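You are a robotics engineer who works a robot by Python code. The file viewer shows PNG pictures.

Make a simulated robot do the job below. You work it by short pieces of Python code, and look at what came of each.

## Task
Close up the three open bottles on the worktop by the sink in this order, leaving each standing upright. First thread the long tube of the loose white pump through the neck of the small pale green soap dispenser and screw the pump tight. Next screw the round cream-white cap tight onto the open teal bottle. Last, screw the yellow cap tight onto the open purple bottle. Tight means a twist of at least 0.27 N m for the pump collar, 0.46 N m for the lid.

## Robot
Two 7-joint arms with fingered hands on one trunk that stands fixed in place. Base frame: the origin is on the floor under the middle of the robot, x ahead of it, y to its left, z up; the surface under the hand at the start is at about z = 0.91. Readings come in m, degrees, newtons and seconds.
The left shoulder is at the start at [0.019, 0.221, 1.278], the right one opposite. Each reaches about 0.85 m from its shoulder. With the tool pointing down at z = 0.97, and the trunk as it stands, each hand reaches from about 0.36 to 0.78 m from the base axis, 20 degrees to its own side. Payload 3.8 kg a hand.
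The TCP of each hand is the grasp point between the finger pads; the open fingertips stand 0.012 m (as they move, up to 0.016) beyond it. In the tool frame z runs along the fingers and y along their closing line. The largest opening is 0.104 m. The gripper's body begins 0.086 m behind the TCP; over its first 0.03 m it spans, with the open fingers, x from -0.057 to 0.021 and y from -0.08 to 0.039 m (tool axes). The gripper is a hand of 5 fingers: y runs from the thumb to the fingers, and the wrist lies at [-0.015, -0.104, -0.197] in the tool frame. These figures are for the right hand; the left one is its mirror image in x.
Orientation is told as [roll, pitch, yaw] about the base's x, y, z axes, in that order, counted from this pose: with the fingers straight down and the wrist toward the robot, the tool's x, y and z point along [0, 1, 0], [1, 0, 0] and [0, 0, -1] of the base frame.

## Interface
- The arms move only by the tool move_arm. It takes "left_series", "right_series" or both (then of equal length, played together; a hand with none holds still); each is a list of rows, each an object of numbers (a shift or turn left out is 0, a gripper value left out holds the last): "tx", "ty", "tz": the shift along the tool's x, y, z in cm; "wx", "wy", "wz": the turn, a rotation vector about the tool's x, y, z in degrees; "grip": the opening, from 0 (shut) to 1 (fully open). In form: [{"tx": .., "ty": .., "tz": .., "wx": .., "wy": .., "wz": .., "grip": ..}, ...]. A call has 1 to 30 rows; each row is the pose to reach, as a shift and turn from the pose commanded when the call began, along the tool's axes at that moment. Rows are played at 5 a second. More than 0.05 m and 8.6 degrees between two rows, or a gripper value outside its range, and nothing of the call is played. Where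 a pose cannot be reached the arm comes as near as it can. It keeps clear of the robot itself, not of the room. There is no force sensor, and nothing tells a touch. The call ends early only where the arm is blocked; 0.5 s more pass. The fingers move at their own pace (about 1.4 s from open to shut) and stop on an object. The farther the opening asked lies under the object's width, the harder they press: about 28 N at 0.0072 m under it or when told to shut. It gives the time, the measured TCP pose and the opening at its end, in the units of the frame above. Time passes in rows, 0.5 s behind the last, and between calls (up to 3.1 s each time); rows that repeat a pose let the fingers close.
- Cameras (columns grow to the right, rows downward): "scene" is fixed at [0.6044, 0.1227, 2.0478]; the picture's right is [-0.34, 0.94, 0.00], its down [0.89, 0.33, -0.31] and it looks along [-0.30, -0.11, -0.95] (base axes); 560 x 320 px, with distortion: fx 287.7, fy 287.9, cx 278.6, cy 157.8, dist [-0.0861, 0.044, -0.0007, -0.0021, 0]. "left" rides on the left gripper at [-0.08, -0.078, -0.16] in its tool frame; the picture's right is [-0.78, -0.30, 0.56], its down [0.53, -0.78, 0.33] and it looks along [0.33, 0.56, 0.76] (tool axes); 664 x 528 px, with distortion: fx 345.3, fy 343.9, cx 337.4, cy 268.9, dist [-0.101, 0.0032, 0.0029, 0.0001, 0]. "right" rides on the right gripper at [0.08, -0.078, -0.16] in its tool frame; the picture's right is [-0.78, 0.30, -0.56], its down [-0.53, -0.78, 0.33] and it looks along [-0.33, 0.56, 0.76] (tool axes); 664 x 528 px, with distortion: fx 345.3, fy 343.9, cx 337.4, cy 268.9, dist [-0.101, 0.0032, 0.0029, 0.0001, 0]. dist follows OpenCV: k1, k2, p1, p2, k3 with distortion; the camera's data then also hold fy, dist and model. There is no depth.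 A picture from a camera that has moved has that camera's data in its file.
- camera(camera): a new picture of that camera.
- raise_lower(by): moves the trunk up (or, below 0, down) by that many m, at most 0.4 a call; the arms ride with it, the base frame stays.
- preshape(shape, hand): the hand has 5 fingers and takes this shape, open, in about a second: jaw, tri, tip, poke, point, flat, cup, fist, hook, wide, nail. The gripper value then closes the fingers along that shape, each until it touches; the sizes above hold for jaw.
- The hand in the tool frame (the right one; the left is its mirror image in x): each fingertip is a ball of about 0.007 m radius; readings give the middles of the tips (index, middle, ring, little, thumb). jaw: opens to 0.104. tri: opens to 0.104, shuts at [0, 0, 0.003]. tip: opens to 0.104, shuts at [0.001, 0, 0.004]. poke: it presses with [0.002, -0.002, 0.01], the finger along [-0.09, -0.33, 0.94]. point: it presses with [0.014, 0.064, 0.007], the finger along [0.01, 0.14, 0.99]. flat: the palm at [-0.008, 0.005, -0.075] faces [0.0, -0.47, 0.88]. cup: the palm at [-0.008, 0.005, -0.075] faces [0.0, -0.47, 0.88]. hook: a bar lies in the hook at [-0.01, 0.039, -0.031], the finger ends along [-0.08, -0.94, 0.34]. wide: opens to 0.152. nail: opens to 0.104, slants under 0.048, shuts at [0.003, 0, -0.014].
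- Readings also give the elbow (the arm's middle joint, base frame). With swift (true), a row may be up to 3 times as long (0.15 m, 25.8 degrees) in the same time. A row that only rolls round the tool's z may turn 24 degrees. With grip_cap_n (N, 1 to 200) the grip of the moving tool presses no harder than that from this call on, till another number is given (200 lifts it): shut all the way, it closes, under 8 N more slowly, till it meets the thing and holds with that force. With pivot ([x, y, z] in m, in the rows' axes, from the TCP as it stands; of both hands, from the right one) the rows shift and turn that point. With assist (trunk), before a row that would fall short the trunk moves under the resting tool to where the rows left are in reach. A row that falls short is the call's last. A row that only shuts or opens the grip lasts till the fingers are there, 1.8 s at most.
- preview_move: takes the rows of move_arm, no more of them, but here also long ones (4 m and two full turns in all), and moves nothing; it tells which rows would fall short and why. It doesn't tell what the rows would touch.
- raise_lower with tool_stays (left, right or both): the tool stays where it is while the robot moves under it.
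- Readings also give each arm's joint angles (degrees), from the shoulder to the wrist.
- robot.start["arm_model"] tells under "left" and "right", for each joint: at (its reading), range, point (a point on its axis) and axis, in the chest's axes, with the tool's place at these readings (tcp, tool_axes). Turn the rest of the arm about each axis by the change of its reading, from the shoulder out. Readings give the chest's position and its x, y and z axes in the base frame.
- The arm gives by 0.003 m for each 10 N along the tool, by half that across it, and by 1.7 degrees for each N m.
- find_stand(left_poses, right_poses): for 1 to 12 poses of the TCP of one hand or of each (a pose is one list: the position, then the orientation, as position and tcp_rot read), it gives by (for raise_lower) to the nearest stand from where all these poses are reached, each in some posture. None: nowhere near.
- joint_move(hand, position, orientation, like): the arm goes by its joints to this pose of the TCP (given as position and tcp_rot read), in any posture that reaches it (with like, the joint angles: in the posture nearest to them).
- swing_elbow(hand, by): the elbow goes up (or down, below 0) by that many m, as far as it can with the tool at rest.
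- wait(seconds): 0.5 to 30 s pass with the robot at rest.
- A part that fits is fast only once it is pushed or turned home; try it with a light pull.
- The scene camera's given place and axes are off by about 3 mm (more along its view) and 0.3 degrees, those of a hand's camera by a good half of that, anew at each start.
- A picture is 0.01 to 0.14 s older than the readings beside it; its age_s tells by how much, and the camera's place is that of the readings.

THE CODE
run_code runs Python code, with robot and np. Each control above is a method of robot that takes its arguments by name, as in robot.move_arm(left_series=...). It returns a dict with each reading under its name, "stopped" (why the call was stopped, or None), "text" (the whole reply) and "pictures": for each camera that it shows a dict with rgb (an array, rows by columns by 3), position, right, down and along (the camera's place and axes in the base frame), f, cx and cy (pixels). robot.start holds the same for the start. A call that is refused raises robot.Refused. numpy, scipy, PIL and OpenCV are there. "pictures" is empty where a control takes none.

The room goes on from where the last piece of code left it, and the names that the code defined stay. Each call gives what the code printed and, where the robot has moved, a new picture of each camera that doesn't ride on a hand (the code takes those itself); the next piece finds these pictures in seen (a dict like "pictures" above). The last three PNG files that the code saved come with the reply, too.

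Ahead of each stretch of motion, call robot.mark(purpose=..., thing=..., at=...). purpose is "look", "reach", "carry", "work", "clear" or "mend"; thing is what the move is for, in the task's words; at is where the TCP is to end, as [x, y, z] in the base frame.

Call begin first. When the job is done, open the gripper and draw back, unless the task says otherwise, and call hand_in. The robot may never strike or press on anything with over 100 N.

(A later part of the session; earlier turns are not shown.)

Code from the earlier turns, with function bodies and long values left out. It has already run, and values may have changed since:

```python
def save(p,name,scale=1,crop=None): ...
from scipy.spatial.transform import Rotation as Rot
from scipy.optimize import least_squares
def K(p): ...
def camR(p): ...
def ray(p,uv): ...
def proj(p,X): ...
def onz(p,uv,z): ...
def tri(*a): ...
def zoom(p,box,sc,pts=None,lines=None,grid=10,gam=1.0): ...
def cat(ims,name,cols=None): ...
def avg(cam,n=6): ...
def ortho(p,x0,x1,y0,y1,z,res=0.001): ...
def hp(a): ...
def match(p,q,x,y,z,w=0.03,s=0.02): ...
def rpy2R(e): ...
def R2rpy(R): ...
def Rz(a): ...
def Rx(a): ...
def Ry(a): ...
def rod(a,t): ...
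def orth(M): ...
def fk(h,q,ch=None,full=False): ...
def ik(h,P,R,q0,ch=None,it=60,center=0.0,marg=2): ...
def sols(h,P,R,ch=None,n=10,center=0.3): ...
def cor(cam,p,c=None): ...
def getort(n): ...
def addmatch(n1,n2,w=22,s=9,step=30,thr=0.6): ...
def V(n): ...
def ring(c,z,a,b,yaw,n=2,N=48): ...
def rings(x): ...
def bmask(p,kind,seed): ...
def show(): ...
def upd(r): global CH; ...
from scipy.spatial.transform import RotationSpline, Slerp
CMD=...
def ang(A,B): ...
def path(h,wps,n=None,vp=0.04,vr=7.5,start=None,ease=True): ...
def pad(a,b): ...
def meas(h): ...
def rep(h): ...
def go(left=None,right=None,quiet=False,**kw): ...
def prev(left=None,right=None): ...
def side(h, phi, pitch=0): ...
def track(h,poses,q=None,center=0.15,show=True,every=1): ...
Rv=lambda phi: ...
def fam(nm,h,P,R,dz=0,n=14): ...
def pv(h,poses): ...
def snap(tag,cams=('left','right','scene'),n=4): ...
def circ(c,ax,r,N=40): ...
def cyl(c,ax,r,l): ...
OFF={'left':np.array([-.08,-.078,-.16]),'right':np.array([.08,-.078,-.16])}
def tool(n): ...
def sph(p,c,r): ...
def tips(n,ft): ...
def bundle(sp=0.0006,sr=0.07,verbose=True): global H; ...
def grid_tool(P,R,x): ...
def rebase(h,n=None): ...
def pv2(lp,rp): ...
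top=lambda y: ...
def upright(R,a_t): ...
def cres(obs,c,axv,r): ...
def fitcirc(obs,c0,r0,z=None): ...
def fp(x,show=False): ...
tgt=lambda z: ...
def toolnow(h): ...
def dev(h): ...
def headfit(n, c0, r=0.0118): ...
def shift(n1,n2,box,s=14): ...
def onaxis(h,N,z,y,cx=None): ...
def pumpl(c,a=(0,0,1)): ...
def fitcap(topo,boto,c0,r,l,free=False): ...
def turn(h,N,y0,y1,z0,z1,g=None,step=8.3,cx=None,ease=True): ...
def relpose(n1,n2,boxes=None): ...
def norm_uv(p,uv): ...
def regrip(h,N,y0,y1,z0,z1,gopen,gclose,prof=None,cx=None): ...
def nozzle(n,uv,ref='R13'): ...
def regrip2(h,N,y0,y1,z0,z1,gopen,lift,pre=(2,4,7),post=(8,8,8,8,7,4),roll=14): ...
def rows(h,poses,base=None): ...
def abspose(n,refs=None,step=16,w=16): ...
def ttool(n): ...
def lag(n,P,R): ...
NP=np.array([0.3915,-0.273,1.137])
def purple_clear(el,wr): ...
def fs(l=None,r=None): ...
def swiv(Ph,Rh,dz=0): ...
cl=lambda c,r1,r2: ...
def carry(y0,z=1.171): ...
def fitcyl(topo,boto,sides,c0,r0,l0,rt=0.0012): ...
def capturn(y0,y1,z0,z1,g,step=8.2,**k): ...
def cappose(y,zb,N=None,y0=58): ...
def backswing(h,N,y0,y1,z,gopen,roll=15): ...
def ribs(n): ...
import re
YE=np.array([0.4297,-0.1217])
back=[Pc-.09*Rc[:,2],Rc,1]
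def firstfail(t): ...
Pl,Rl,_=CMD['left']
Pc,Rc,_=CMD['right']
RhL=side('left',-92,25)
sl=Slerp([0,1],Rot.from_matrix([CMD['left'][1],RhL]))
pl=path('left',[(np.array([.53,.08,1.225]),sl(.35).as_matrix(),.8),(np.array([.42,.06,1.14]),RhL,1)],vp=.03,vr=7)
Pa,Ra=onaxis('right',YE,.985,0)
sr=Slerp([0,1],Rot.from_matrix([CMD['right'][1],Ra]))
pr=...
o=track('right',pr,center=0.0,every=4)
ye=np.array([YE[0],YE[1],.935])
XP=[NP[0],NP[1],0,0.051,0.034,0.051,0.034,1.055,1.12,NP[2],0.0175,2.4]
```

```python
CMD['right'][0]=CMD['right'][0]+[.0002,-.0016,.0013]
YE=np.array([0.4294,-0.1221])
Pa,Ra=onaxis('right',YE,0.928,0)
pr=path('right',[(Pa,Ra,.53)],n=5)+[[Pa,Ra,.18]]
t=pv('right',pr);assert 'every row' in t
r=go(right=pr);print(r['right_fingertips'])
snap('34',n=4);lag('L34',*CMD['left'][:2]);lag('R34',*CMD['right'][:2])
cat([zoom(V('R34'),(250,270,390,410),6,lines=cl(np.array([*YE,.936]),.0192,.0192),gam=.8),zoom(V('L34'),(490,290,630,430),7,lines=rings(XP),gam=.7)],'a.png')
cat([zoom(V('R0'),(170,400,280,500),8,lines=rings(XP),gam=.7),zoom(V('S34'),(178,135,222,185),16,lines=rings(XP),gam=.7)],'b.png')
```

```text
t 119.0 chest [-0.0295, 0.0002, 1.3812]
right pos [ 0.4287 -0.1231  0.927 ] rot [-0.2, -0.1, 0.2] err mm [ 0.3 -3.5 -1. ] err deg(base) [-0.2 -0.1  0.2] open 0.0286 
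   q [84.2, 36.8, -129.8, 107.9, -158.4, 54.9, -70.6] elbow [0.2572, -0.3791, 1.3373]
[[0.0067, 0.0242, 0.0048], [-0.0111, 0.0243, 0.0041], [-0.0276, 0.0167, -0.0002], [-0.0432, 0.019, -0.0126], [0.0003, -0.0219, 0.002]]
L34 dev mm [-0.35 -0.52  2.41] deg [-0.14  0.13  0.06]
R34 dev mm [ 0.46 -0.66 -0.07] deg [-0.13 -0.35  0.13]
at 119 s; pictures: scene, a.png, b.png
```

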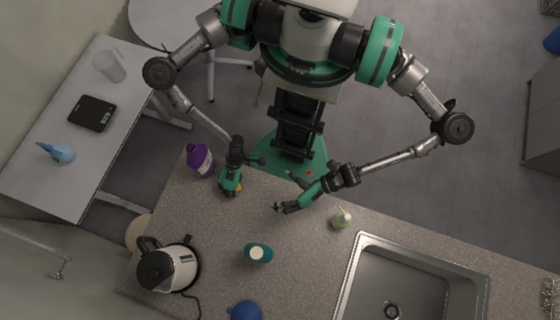

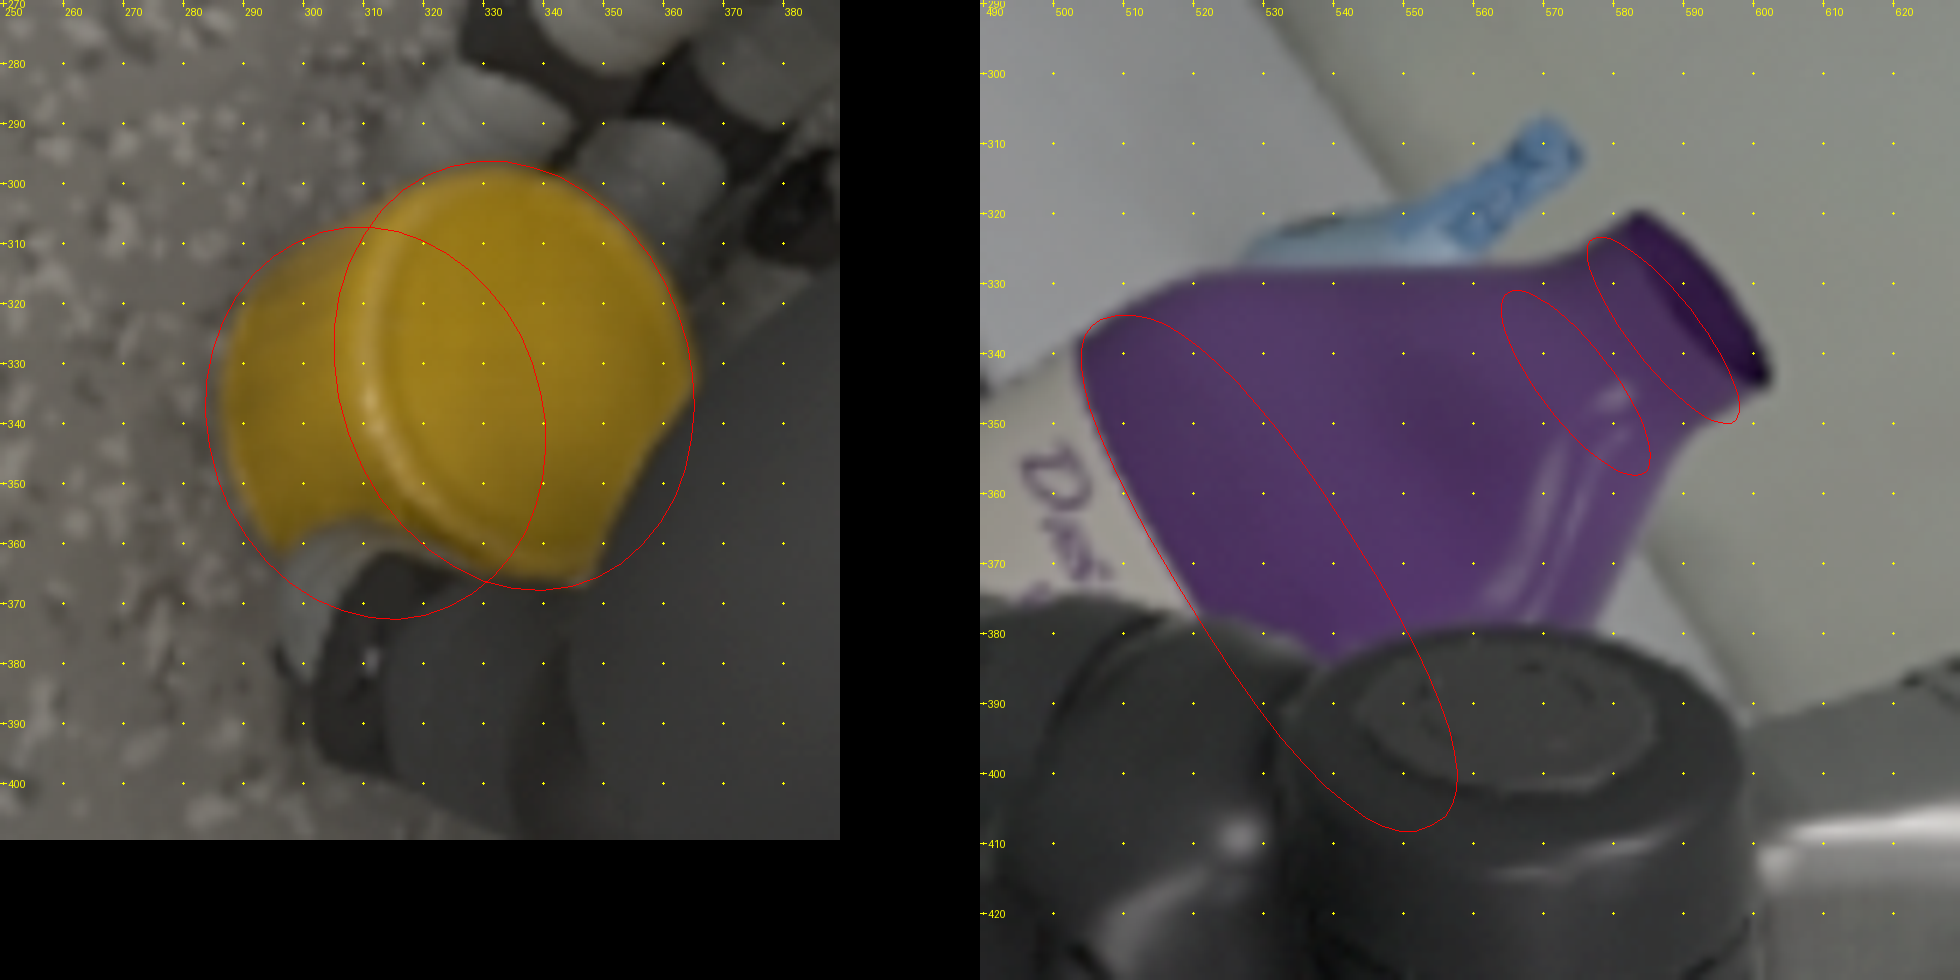

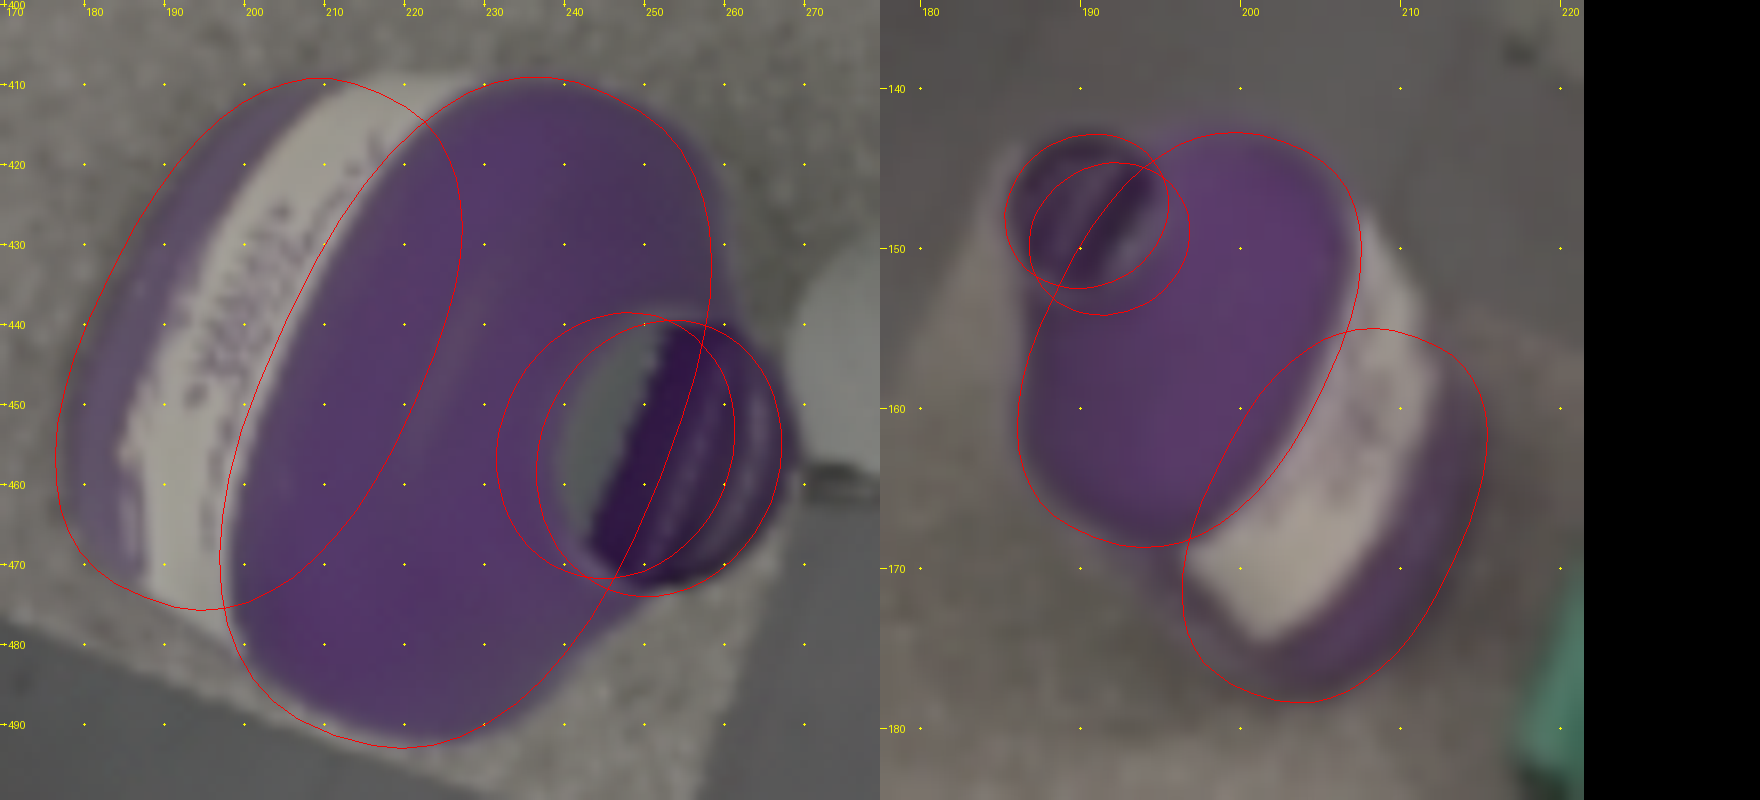

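```python
xn,e=fitcirc([('L34',[(583,319.7),(602.5,343.5),(592,326),(598,334),(588,332.5),(595,342)]),('R0',[(269.3,456),(256,439),(253,473),(238.7,457),(265,445),(265,467)])],[.392,-.273,1.144],.0166);print(xn,e)
NP=xn[:3].copy()
CMD['left'][0]=CMD['left'][0]+[-.0005,-.0005,.0018]
robot.mark(purpose='reach',thing='purple bottle',at=[float(NP[0]),float(NP[1]),1.03])
r=upd(robot.preshape(shape='wide',hand='left'));CMD['left'][2]=1.;print(r['left_fingertips'],r['left_opening'])
def carryR(y0):
    Pa,Ra=onaxis('right',NP,1.181,y0)
    return path('right',[(np.array([0.429,-0.12,1.0]),None,None),(np.array([0.424,-0.15,1.17]),top(y0/2),None),(Pa+[.004,.018,.024],Ra,None),(Pa+[0,0,.012],Ra,None),(Pa,Ra,None)],vp=.032)
RhL=side('left',-90,25);PhL=np.array([NP[0],NP[1]-.006,1.035])
for y0 in (20,30,40):
    p=carryR(y0);ys=list(np.arange(y0,-171,-15))
    t=pv2([[PhL-.25*RhL[:,2],RhL,1]]*len(p)+[[PhL,RhL,.7]],p+[[*onaxis('right',NP,1.155,yy),.2] for yy in ys]);print(y0,len(p),ys[0],ys[-1],t)
```

```text
[ 0.3924 -0.2718  1.1448  0.0168] 0.43
[[-0.0057, 0.0809, -0.0142], [0.0111, 0.0813, -0.0121], [0.0282, 0.0806, -0.0153], [0.0453, 0.0738, -0.033], [0.0016, -0.0824, -0.0139]] 0.1518
20 14 20 -160 every row is in reach
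30 14 30 -165 every row is in reach
40 14 40 -170 right hand would fall short: row 12, 13, 14, 15, 16 (row 12: joint 7 at its end (1 is at the shoulder); short by 0.02 m and 3.0 degrees; another posture of the arm reaches the last pose; with assist the robot looks for a place from which the rows are in reach)
at 120 s; pictures: scene
```

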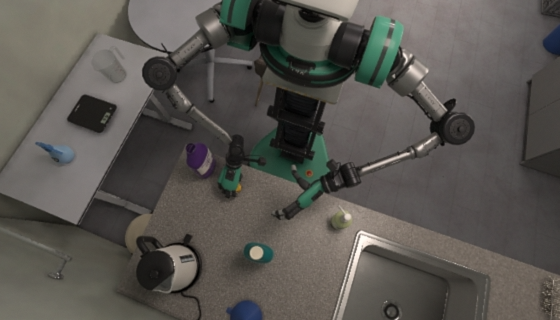

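```python
YP0=27;YP1=-158
pr=carryR(YP0)
RhL=side('left',-90,18);PhL=np.array([NP[0],NP[1]+.001,1.033])
preL=PhL-.075*RhL[:,2]
pl=[list(CMD['left'])]*6+path('left',[(np.array([.40,-.09,1.09]),RhL,1),(preL,RhL,1)],vp=.032)
t=pv2(pl,pr);print(len(pl),len(pr),t);assert 'every row' in t
for a_,b_ in zip(*pad(pl,pr)): print(a_[0].round(3),(a_[0]+a_[1]@OFF['left']).round(3),'|',b_[0].round(3),(b_[0]+b_[1]@OFF['right']).round(3))
robot.mark(purpose='carry',thing='yellow cap',at=[float(NP[0]),float(NP[1]),1.157])
r=go(left=pl,right=pr)
snap('35',n=4);lag('L35',*CMD['left'][:2]);lag('R35',*CMD['right'][:2])
XP=[NP[0],NP[1],0,0.049,0.031,0.049,0.031,1.075,1.135,NP[2],0.0168,2.4]
save(V('R35'),'r.png',1.5)
cat([zoom(V('L35'),(200,100,664,528),2.3,lines=rings(XP),gam=.7,grid=20)],'a.png')
```

```text
17 14 every row is in reach
[0.42  0.059 1.142] [0.345 0.173 1.282] | [ 0.429 -0.12   0.945] [ 0.351 -0.04   1.105]
[0.42  0.059 1.142] [0.345 0.173 1.282] | [ 0.429 -0.12   0.977] [ 0.351 -0.04   1.137]
[0.42  0.059 1.142] [0.345 0.173 1.282] | [ 0.429 -0.12   1.008] [ 0.35  -0.041  1.168]
[0.42  0.059 1.142] [0.345 0.173 1.282] | [ 0.429 -0.122  1.039] [ 0.347 -0.046  1.199]
[0.42  0.059 1.142] [0.345 0.173 1.282] | [ 0.428 -0.125  1.071] [ 0.344 -0.052  1.231]
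[0.42  0.059 1.142] [0.345 0.173 1.282] | [ 0.428 -0.129  1.102] [ 0.34  -0.06   1.262]
[0.417 0.045 1.136] [0.343 0.16  1.275] | [ 0.426 -0.136  1.132] [ 0.336 -0.07   1.292]
[0.413 0.018 1.127] [0.338 0.136 1.263] | [ 0.425 -0.146  1.162] [ 0.331 -0.084  1.322]
[ 0.409 -0.008  1.117] [0.333 0.112 1.251] | [ 0.419 -0.167  1.183] [ 0.321 -0.113  1.343]
[ 0.406 -0.035  1.108] [0.329 0.087 1.239] | [ 0.411 -0.195  1.194] [ 0.31  -0.147  1.354]
[ 0.403 -0.062  1.099] [0.325 0.063 1.228] | [ 0.402 -0.224  1.202] [ 0.298 -0.182  1.362]
[ 0.4   -0.089  1.09 ] [0.322 0.038 1.216] | [ 0.394 -0.254  1.205] [ 0.288 -0.218  1.365]
[ 0.398 -0.116  1.082] [0.32  0.011 1.207] | [ 0.39  -0.27   1.192] [ 0.285 -0.234  1.352]
[ 0.396 -0.143  1.073] [ 0.318 -0.016  1.199] | [ 0.39  -0.27   1.181] [ 0.285 -0.234  1.341]
[ 0.394 -0.171  1.065] [ 0.316 -0.043  1.19 ] | [ 0.39  -0.27   1.181] [ 0.285 -0.234  1.341]
[ 0.393 -0.19   1.059] [ 0.315 -0.062  1.185] | [ 0.39  -0.27   1.181] [ 0.285 -0.234  1.341]
[ 0.392 -0.199  1.056] [ 0.314 -0.072  1.182] | [ 0.39  -0.27   1.181] [ 0.285 -0.234  1.341]
t 123.8 chest [-0.0298, -0.0003, 1.3797]
left pos [ 0.392  -0.1993  1.0546] rot [-72.1, -0.1, -0.2] err mm [-0.4  0.2 -1.6] err deg(base) [-0.1 -0.1 -0.2] open 0.1519 
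   q [11.6, 11.0, -52.9, 97.3, 10.8, -19.5, 84.3] elbow [0.0868, 0.2576, 1.0982]
right pos [ 0.3903 -0.2701  1.1802] rot [-0.2, 0.1, 27.3] err mm [-0.1 -0.1 -0.8] err deg(base) [-0.22 -0.    0.3 ] open 0.0269 
   q [120.5, 92.4, -120.3, 130.8, -99.4, 54.8, -165.8] elbow [0.0303, -0.5149, 1.374]
L35 dev mm [-0.1   1.08  1.3 ] deg [-0.02  0.04  0.06]
R35 dev mm [0.03 0.5  0.22] deg [-0.07 -0.08  0.15]
at 124 s; pictures: scene, r.png, a.png
```

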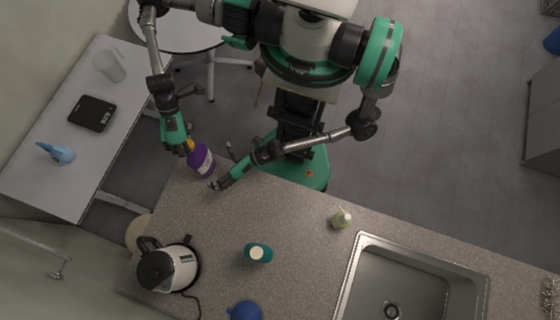

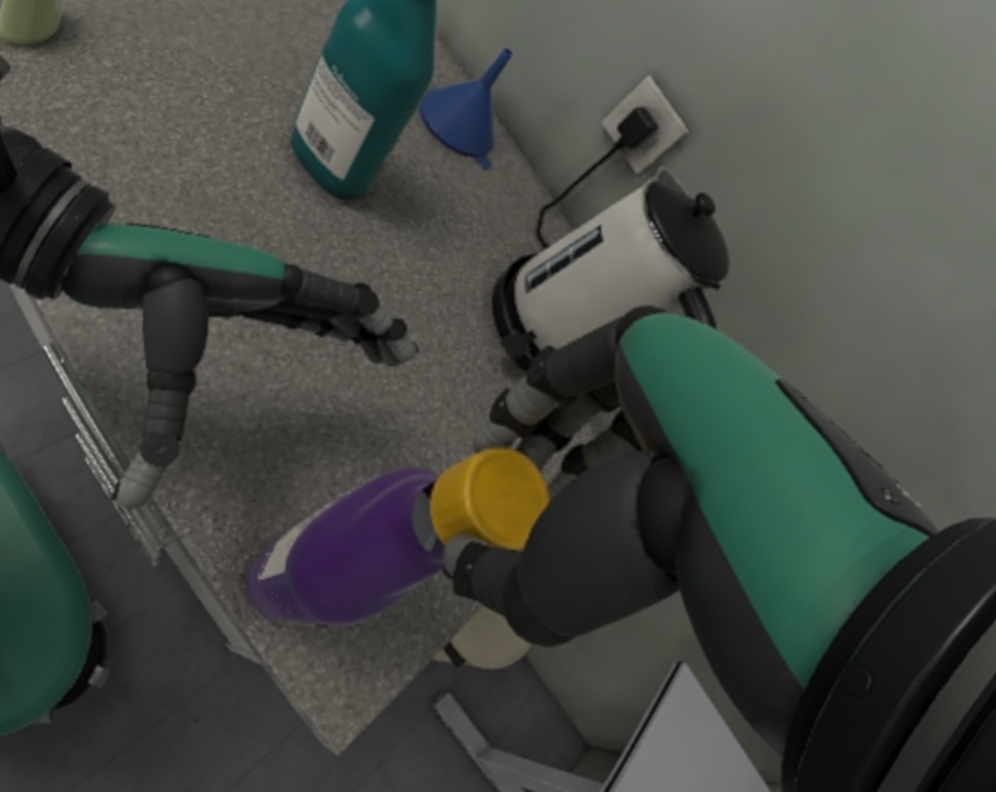

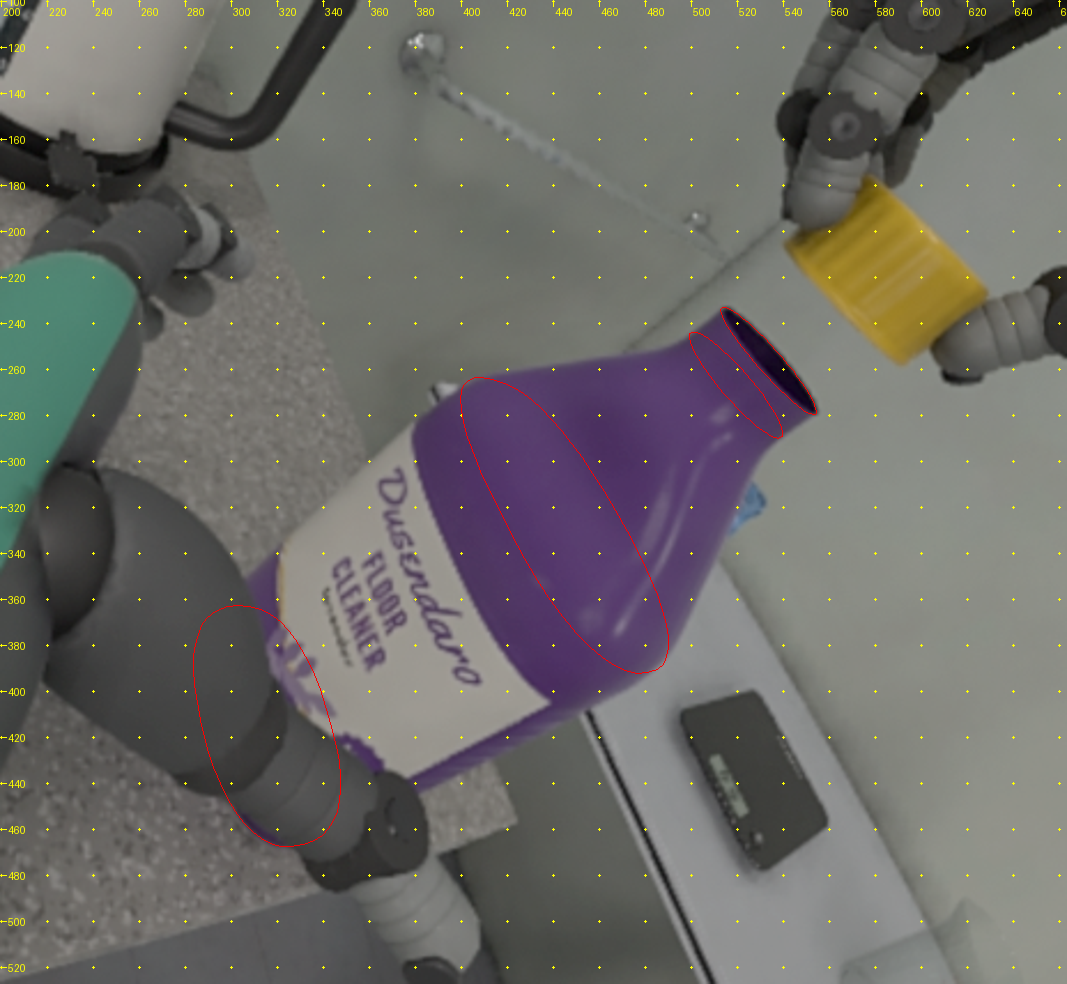

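```python
cat([zoom(V('R35'),(155,290,375,425),4.5,lines=rings(XP),gam=.7),zoom(V('L35'),(500,165,645,290),6.5,gam=.8)],'a.png')
cat([zoom(V('R35'),(265,285,380,390),8,gam=.7)],'b.png')
```

```text
at 124 s; pictures: a.png, b.png
```

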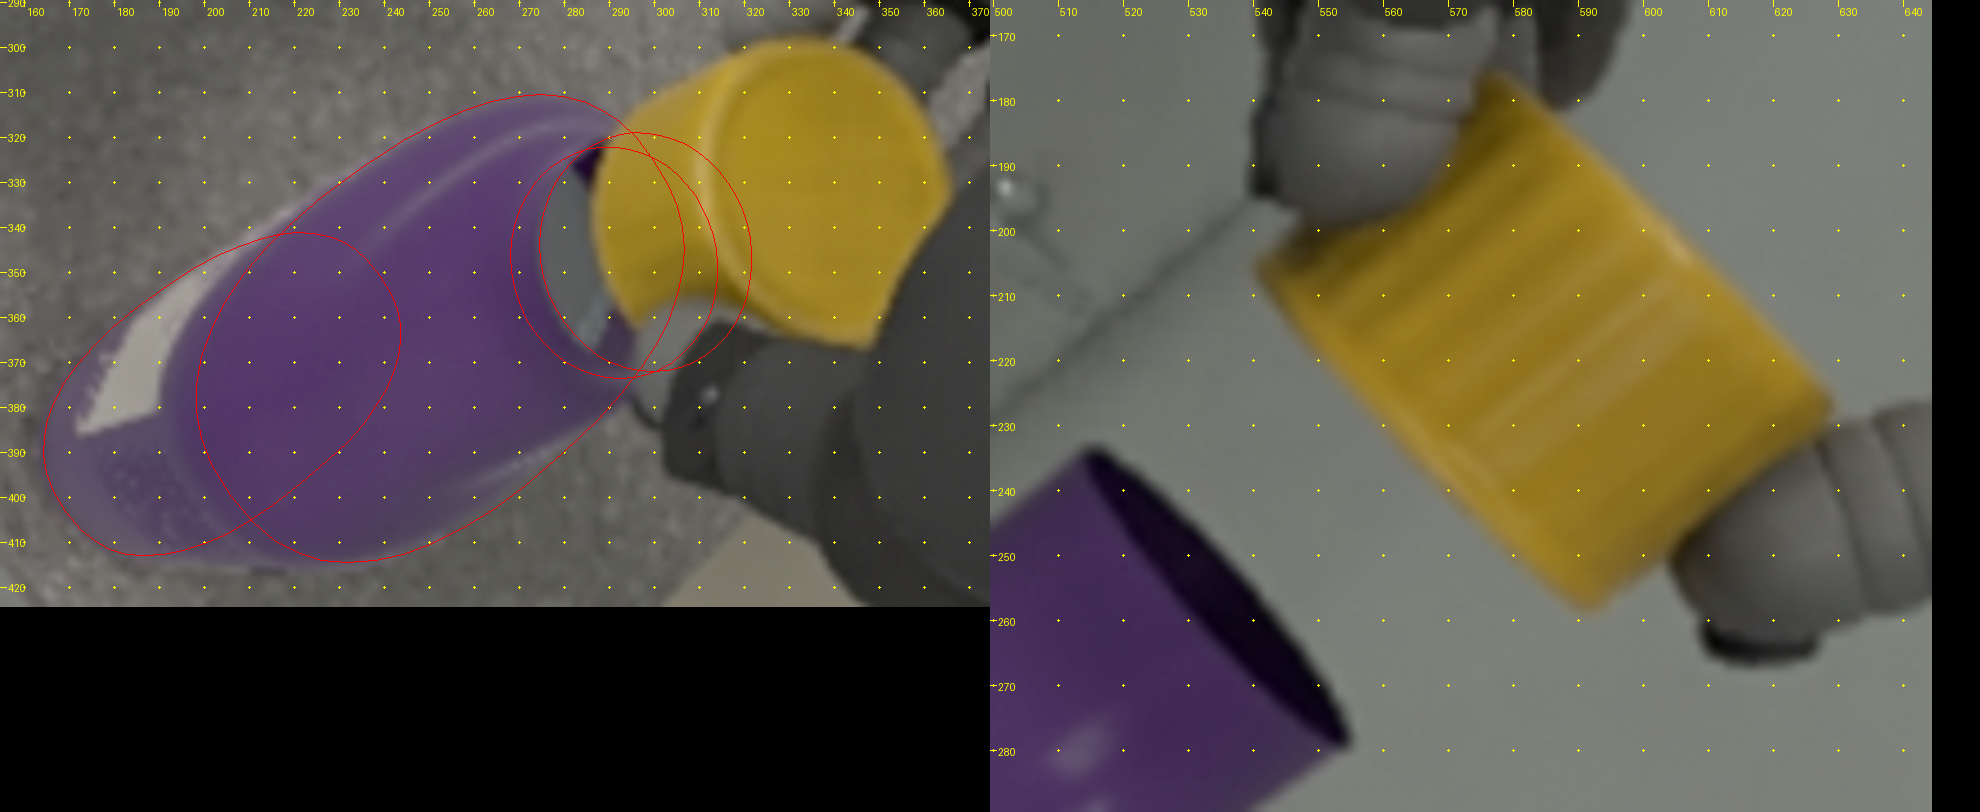

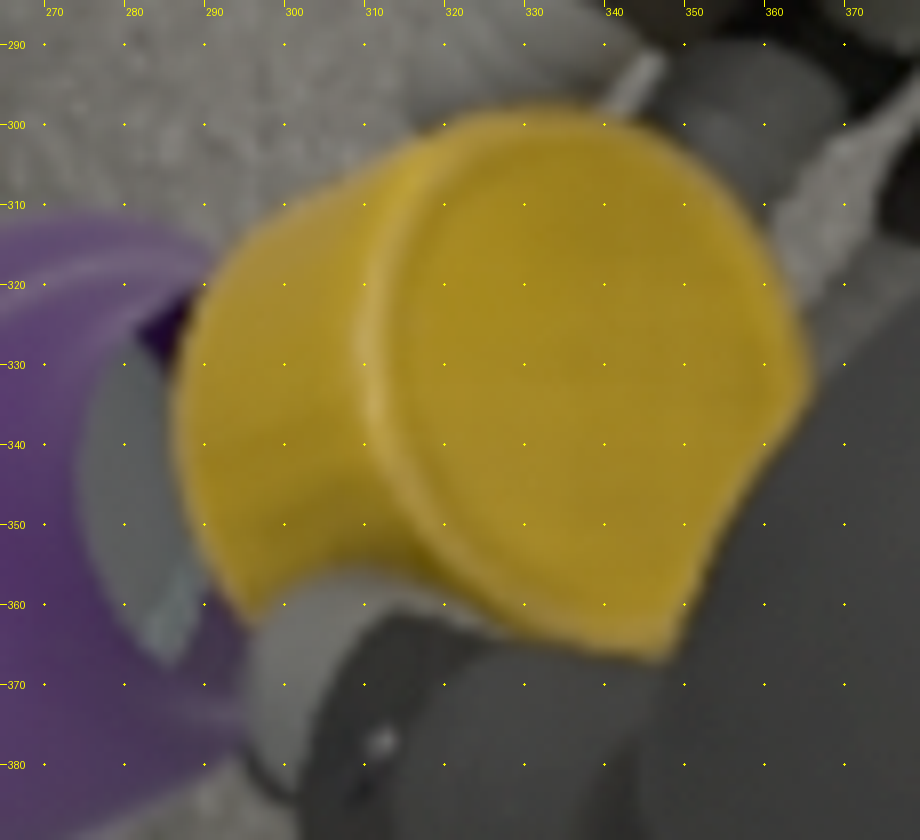

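```python
xn,e=fitcirc([('L35',[(514.5,233.5),(554.8,279),(535,251),(545,263.5),(528,253),(540,267)]),('R35',[(274,343),(275.5,333),(276,354),(281,364),(281.5,326)])],NP,.0166);print(xn,e);NP=xn[:3].copy()
ccy,cay,cry,cly=fitcyl([('L35',[(577,175),(590,186),(605,200),(618,214),(629,226)]),('R35',[(333,297.5),(345,300),(355,308),(362,320),(365.7,331),(322,299.5)])],
 [('L35',[(540.5,206),(550,218),(565,234.5),(580,249.5),(591,258.5)]),('R35',[(285.7,335),(287.5,347),(292,358),(288,323),(295,314)])],
 [('L35',[(600,253),(625,231),(545,200.5)]),('R35',[(308,306)])],[NP[0],NP[1],1.177],.0192,.024)
P,R=ttool('R35');c_t=R.T@(ccy-P);a_t=R.T@cay;print('in tool',c_t,a_t)
CMD['left'][0]=CMD['left'][0]+[0,.001,.001]
PhL=np.array([NP[0],NP[1]+.002,1.033])
pl=path('left',[(PhL,RhL,.85)],n=6)+[[PhL,RhL,.75],[PhL,RhL,.68],[PhL,RhL,.53]]
t=pv('left',pl);assert 'every row' in t
robot.mark(purpose='reach',thing='purple bottle',at=list(map(float,PhL)))
r=go(left=pl);print(r['left_fingertips'])
snap('36',('left','right'),n=4);lag('L36',*CMD['left'][:2]);lag('R36',*CMD['right'][:2])
XP=[NP[0],NP[1],0,0.049,0.031,0.049,0.031,1.075,1.135,NP[2],0.0168,2.4]
cat([zoom(V('R36'),(120,200,400,480),3.3,lines=rings(XP),gam=.7,grid=20),zoom(V('L36'),(250,40,600,480),2.4,lines=rings(XP)+cyl(ccy,cay,cry,cly),gam=.7,grid=20)],'a.png')
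```

```text
[ 0.3916 -0.2712  1.1454  0.0163] 0.89
cap [ 0.3928 -0.2714  1.1779] tilt [ 1.7414 -0.3303] r,l [0.0193 0.0246] res 0.3 sd tilt [0.451 0.56 ]
in tool [-0.0028  0.0013  0.0033] [-0.0208  0.0251 -0.9995]
t 127.2 chest [-0.0297, -0.0, 1.3801]
left pos [ 0.3911 -0.2709  1.0315] rot [-72.2, 0.0, -0.2] err mm [-0.5 -1.7 -1.5] err deg(base) [-0.2  0.  -0.2] open 0.0929 
   q [13.2, -2.1, -54.8, 81.7, 0.1, -15.2, 88.8] elbow [0.093, 0.1866, 1.1011]
[[-0.0054, 0.0532, 0.0042], [0.0109, 0.0522, 0.0036], [0.0272, 0.0508, 0.0], [0.0433, 0.0506, -0.015], [-0.0002, -0.0565, 0.0032]]
L36 dev mm [ 0.34 -0.14  0.94] deg [-0.2   0.07  0.03]
R36 dev mm [-0.01  0.74  0.23] deg [-0.08 -0.09  0.14]
at 127 s; pictures: scene, a.png
```

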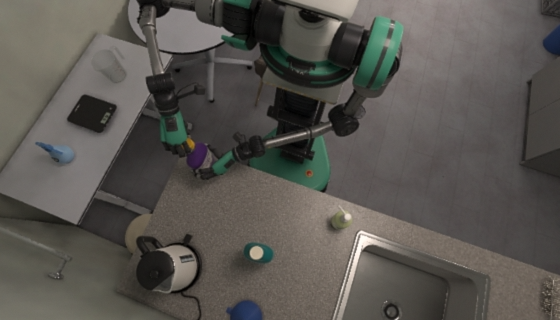

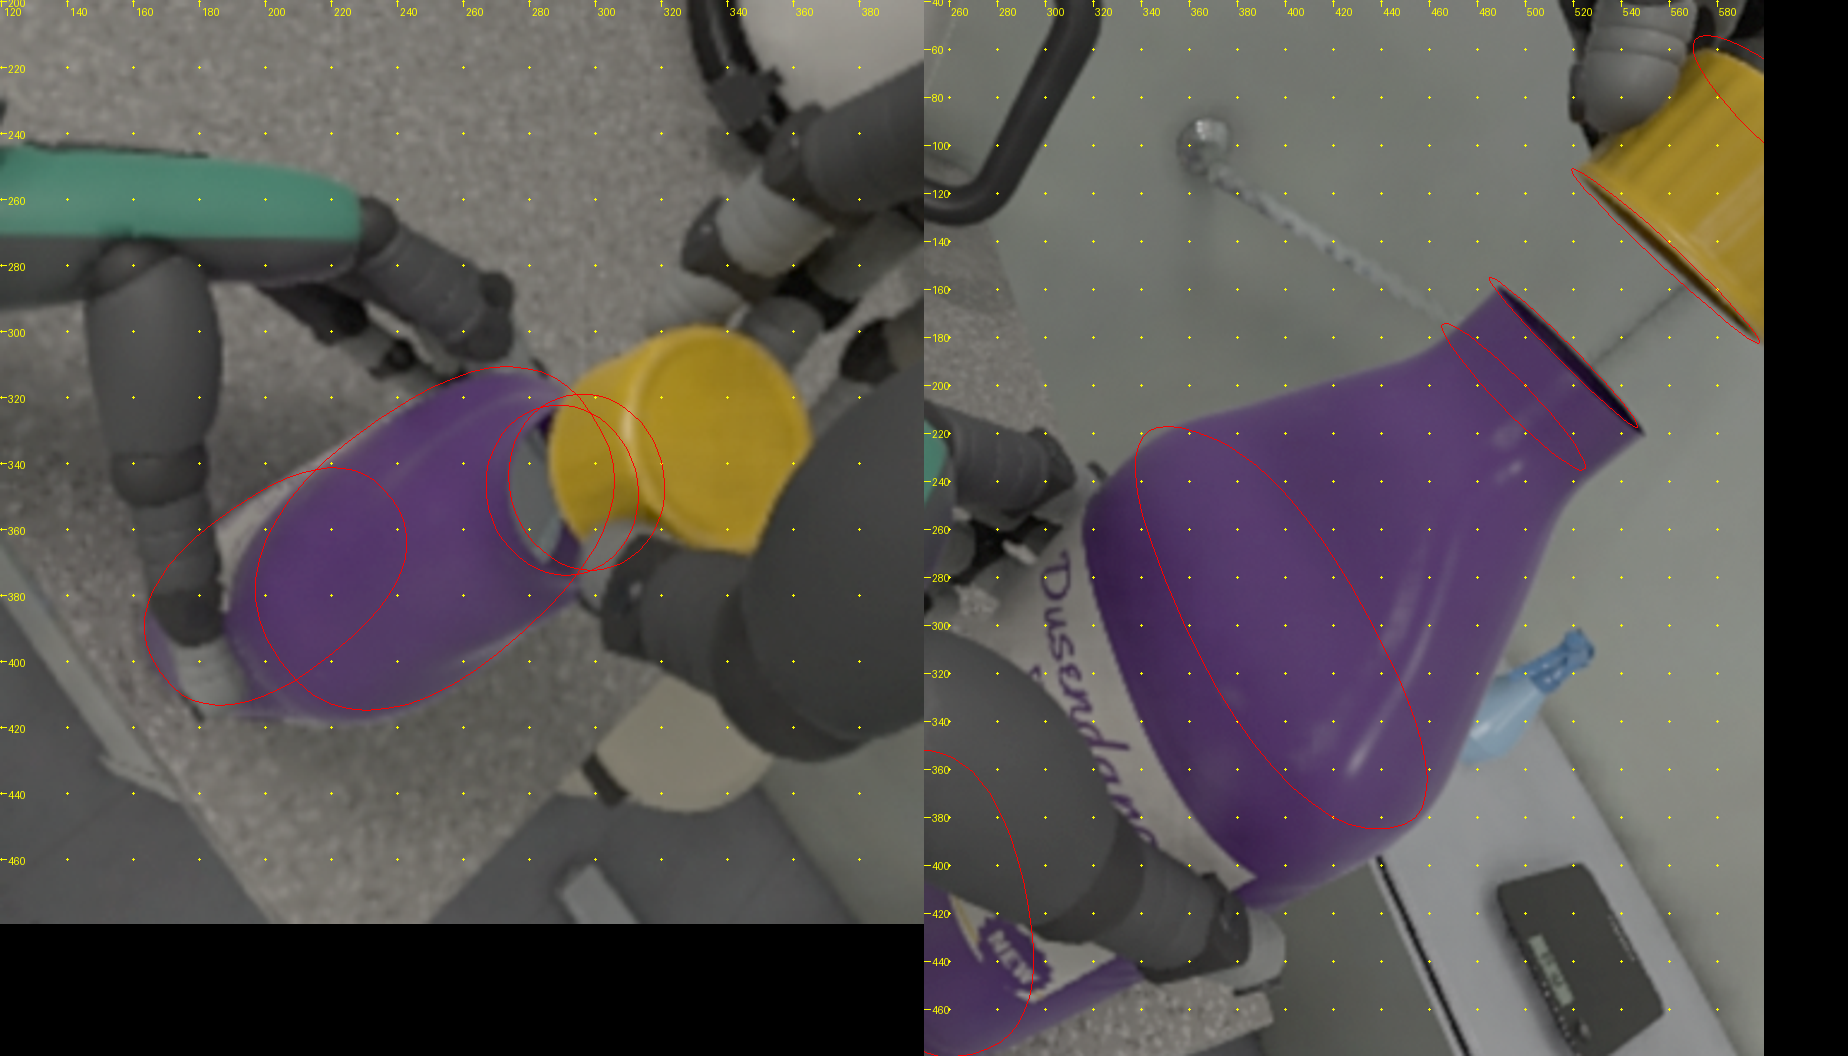

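```python
ln=[circ(NP,[0,0,1],.0166)]+cyl(ccy,cay,cry,cly)[1:]
cat([zoom(V('R36'),(255,300,335,385),10,gam=.6,lines=ln),zoom(V('L36'),(475,95,615,235),6.5,gam=.8,lines=ln)],'a.png')
print(shift('R35','R36',(268,322,284,366),s=6))
```

```text
(-0.71, 2.8, 0.897)
at 127 s; pictures: a.png
```

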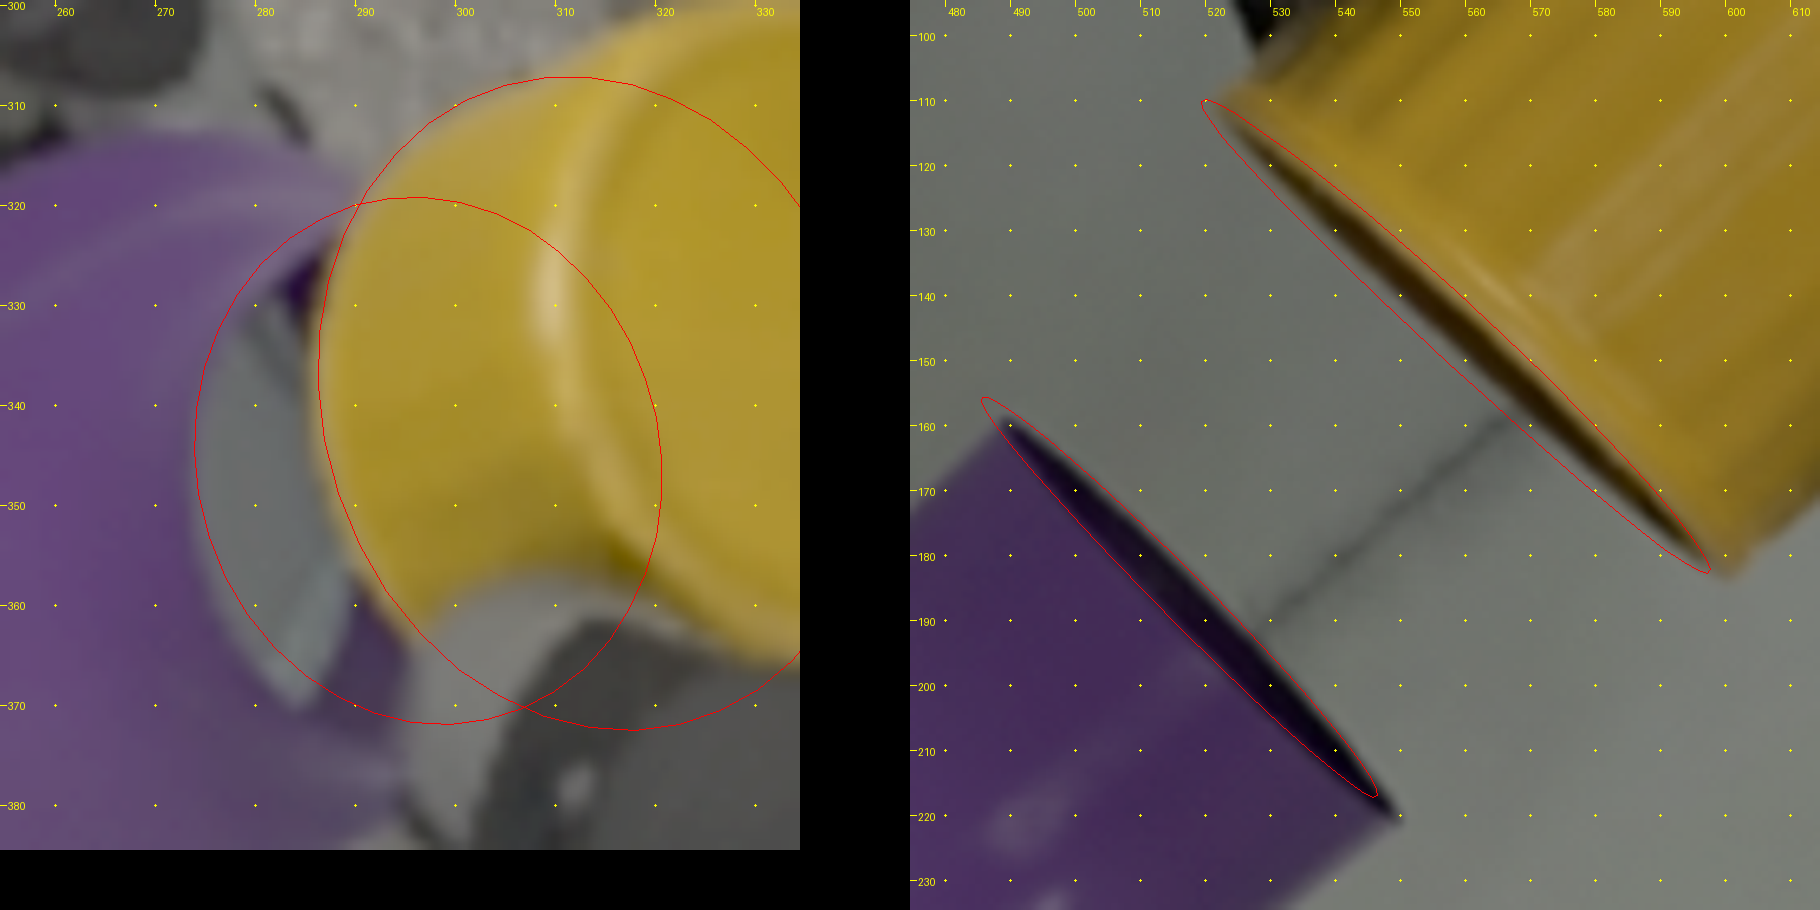

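```python
def mid(n,a,b):
    d=ray(V(n),a)[1]+ray(V(n),b)[1];return proj(V(n),V(n)['position']+d)[0]
xn,e=fitcirc([('L36',[(488.5,158.5),(550.3,221.3),(521,187.5),(517.5,191.5)]),('R36',[(273.5,346),(275,336),(275.5,357),(280,366),(284,370.5),(281,329)])],NP+[-.002,0,0],.0166);print(xn,e)
# middles from the ends seen edge-on by the left camera, depth from the right camera
def byends(n,a,b,n2,pts,c0,r):
    o,d=ray(V(n),mid(n,a,b));t0=(c0-o)@d
    s=least_squares(lambda t:cres([(n2,pts)],o+d*t[0],[0,0,1],r),[t0],x_scale=.001)
    da,db=ray(V(n),a)[1],ray(V(n),b)[1]
    return o+d*s.x[0],np.abs(s.fun).mean().round(2),'r seen',round(s.x[0]*np.sin(np.arccos(da@db)/2),4)
nb=byends('L36',(488.5,158.5),(550.3,221.3),'R36',[(273.5,346),(275,336),(275.5,357),(280,366),(284,370.5)],xn[:3],.0166);print(nb)
cb=byends('L36',(520.3,110.5),(600,183.5),'R36',[(285.5,335),(287.3,347),(291.5,358),(288,323),(295,314)],ccy-cay*.0123,.0195);print(cb, ccy-cay*.0123)
```

```text
[ 0.3904 -0.2729  1.1453  0.0169] 0.43
(array([ 0.3902, -0.2725,  1.1452]), np.float64(0.31), 'r seen', np.float64(0.0169))
(array([ 0.3919, -0.2717,  1.166 ]), np.float64(0.33), 'r seen', np.float64(0.0195)) [ 0.3924 -0.2713  1.1656]
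at 127 s; pictures: none, as the robot has not moved
```

```python
NP=np.array([0.3903,-0.2726,1.1453])
P,R=ttool('R36');c_t=R.T@(cb[0]+cay*.0123-P);a_t=R.T@cay
CMD['right'][0]=P.copy();CMD['right'][1]=R.copy()
Rl0=upright(R,a_t);g=.18
cpz=lambda zb,y=YP0:[*cappose(y,zb,NP,YP0),g]
robot.mark(purpose='carry',thing='yellow cap',at=list(map(float,cpz(1.141)[0])))
k=0
for zs in ((1.1645,1.162,1.159,1.156),(1.152,1.148,1.1445),(1.1425,1.1405),(1.1385,)):
    r=go(right=[cpz(z_) for z_ in zs],quiet=True);k+=1;zb=zs[-1]
    snap(f'37_{k}',('left','right'),n=3)
    a=abspose(f'R37_{k}');d=(a[0]-CMD['right'][0])*1000
    print(zb,'dev',d.round(2),'read',((meas('right')[0]-CMD['right'][0])*1000).round(1),'in hand',shift('R36',f'R37_{k}',(305,300,358,350)),relpose('L36',f'L37_{k}'),[r[x] for x in r if 'allow' in x])
    if d[2]>1.3: break
abspose(f'L37_{k}')
ln=cyl(np.array([NP[0],NP[1],zb+.0123]),[0,0,1],.0195,.0246)[1:]
cat([zoom(V(f'R37_{k}'),(250,270,390,410),6,gam=.8),zoom(V(f'L37_{k}'),(440,80,620,260),5,lines=ln,gam=.8)],'a.png')
```

```text
1.156 dev [ 0.14 -0.51 -0.13] read [-1.2 -1.6 -0.3] in hand (0.07, 0.03, 0.992) ('shift mm', array([-0.37, -0.17,  0.05]), 'turn deg', array([ 0.109, -0.051, -0.022]), 592, 0.047) [[340.0, 0.0]]
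1.1445 dev [-0.62  0.13  0.08] read [-1.4  0.4 -1.1] in hand (0.24, 0.17, 0.978) ('shift mm', array([-0.49, -0.08,  0.08]), 'turn deg', array([ 0.157, -0.099,  0.015]), 592, 0.061) [[340.0, 0.0]]
1.1405 dev [ 0.42 -0.17  1.6 ] read [ 1.  -1.6 -0.2] in hand (1.01, 0.24, 0.968) ('shift mm', array([-0.48, -0.15,  0.07]), 'turn deg', array([ 0.171, -0.123,  0.022]), 592, 0.065) [[340.0, 0.0]]
at 130 s; pictures: scene, a.png
```

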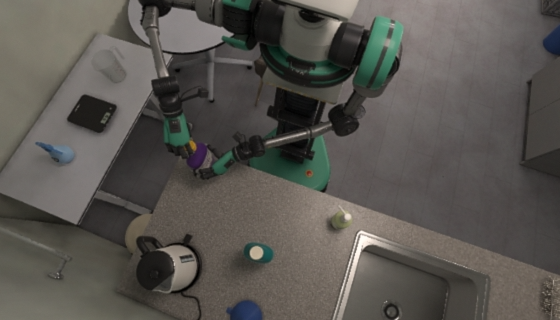

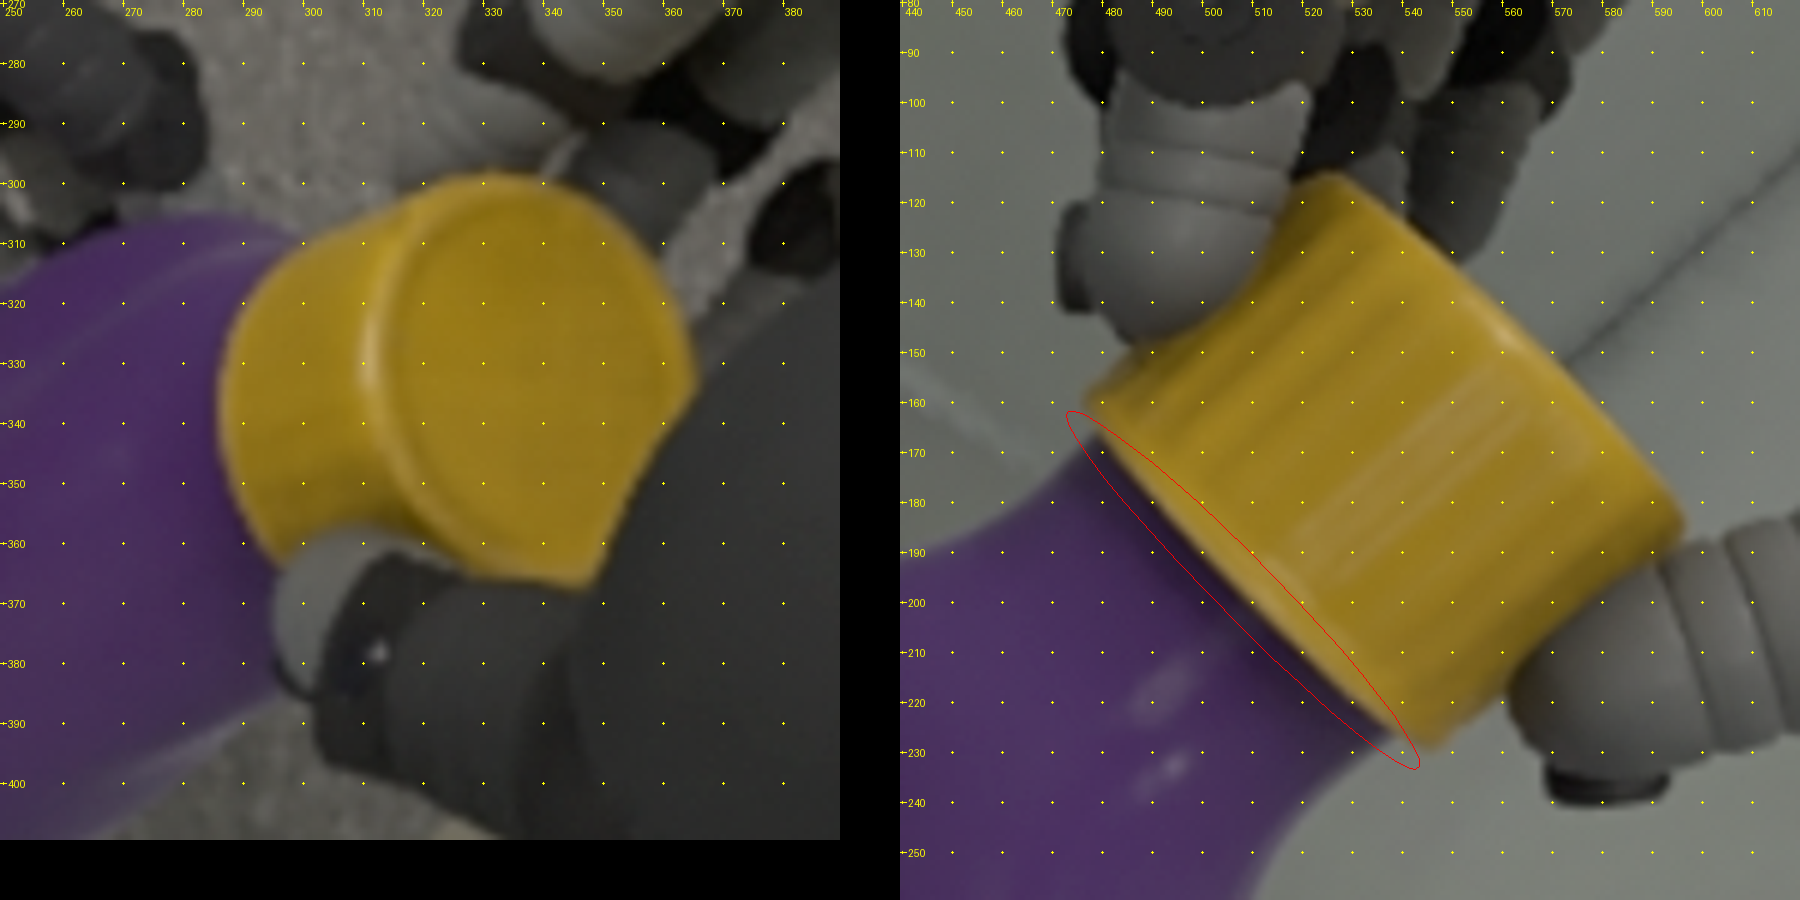

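```python
def cturn(y0,y1,z0,z1,g,step=8.2,ease=True):
    n=int(np.ceil(abs(y1-y0)/step+(.6 if ease else 0)));w=np.ones(n)
    if ease and n>3: w[0]=.7;w[-1]=.7
    return [[*cappose(y0+(y1-y0)*s,z0+(z1-z0)*s,NP,YP0),g] for s in np.cumsum(w)/w.sum()]
print(pv('right',[cpz(1.14,yy) for yy in range(15,-310,-12)]))
p=cturn(YP0,-193,1.1405,1.1387,g);t=pv('right',p);print(len(p),t);assert 'every row' in t
o=track('right',p,center=0.05,every=4)
```

```text
right hand would fall short: row 23, 24, 25, 26, 27, 28 (row 23: joint 7 at its end (1 is at the shoulder); short by 0.0 m and 80.0 degrees; another posture of the arm reaches the last pose; with assist the robot looks for a place
28 every row is in reach
0 [ 113.   93. -119.  134. -112.   51. -154.] e 0.0 elbow [ 0.026 -0.515  1.372] wrist [ 0.291 -0.32   1.35 ]
4 [ 102.   84. -109.  139. -131.   72. -107.] e 0.0 elbow [ 0.068 -0.51   1.383] wrist [ 0.281 -0.26   1.35 ]
8 [  97.   69. -104.  134. -129.   96.  -73.] e 0.0 elbow [ 0.139 -0.485  1.39 ] wrist [ 0.304 -0.204  1.35 ]
12 [  99.   57. -105.  123. -115.  111.  -43.] e 0.0 elbow [ 0.192 -0.451  1.4  ] wrist [ 0.354 -0.168  1.35 ]
16 [ 108.   47. -117.  109.  -91.  111.  -16.] e 0.0 elbow [ 0.222 -0.417  1.437] wrist [ 0.415 -0.165  1.349]
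20 [ 108.   44. -119.   96.  -73.  111.    6.] e 0.0 elbow [ 0.231 -0.405  1.438] wrist [ 0.468 -0.195  1.349]
24 [ 106.   46. -118.   87.  -59.  108.   28.] e 0.0 elbow [ 0.225 -0.415  1.429] wrist [ 0.498 -0.248  1.349]
27 [ 104.   51. -115.   86.  -52.  104.   44.] e 0.0 elbow [ 0.211 -0.432  1.419] wrist [ 0.499 -0.29   1.349]
at 130 s; pictures: scene
```

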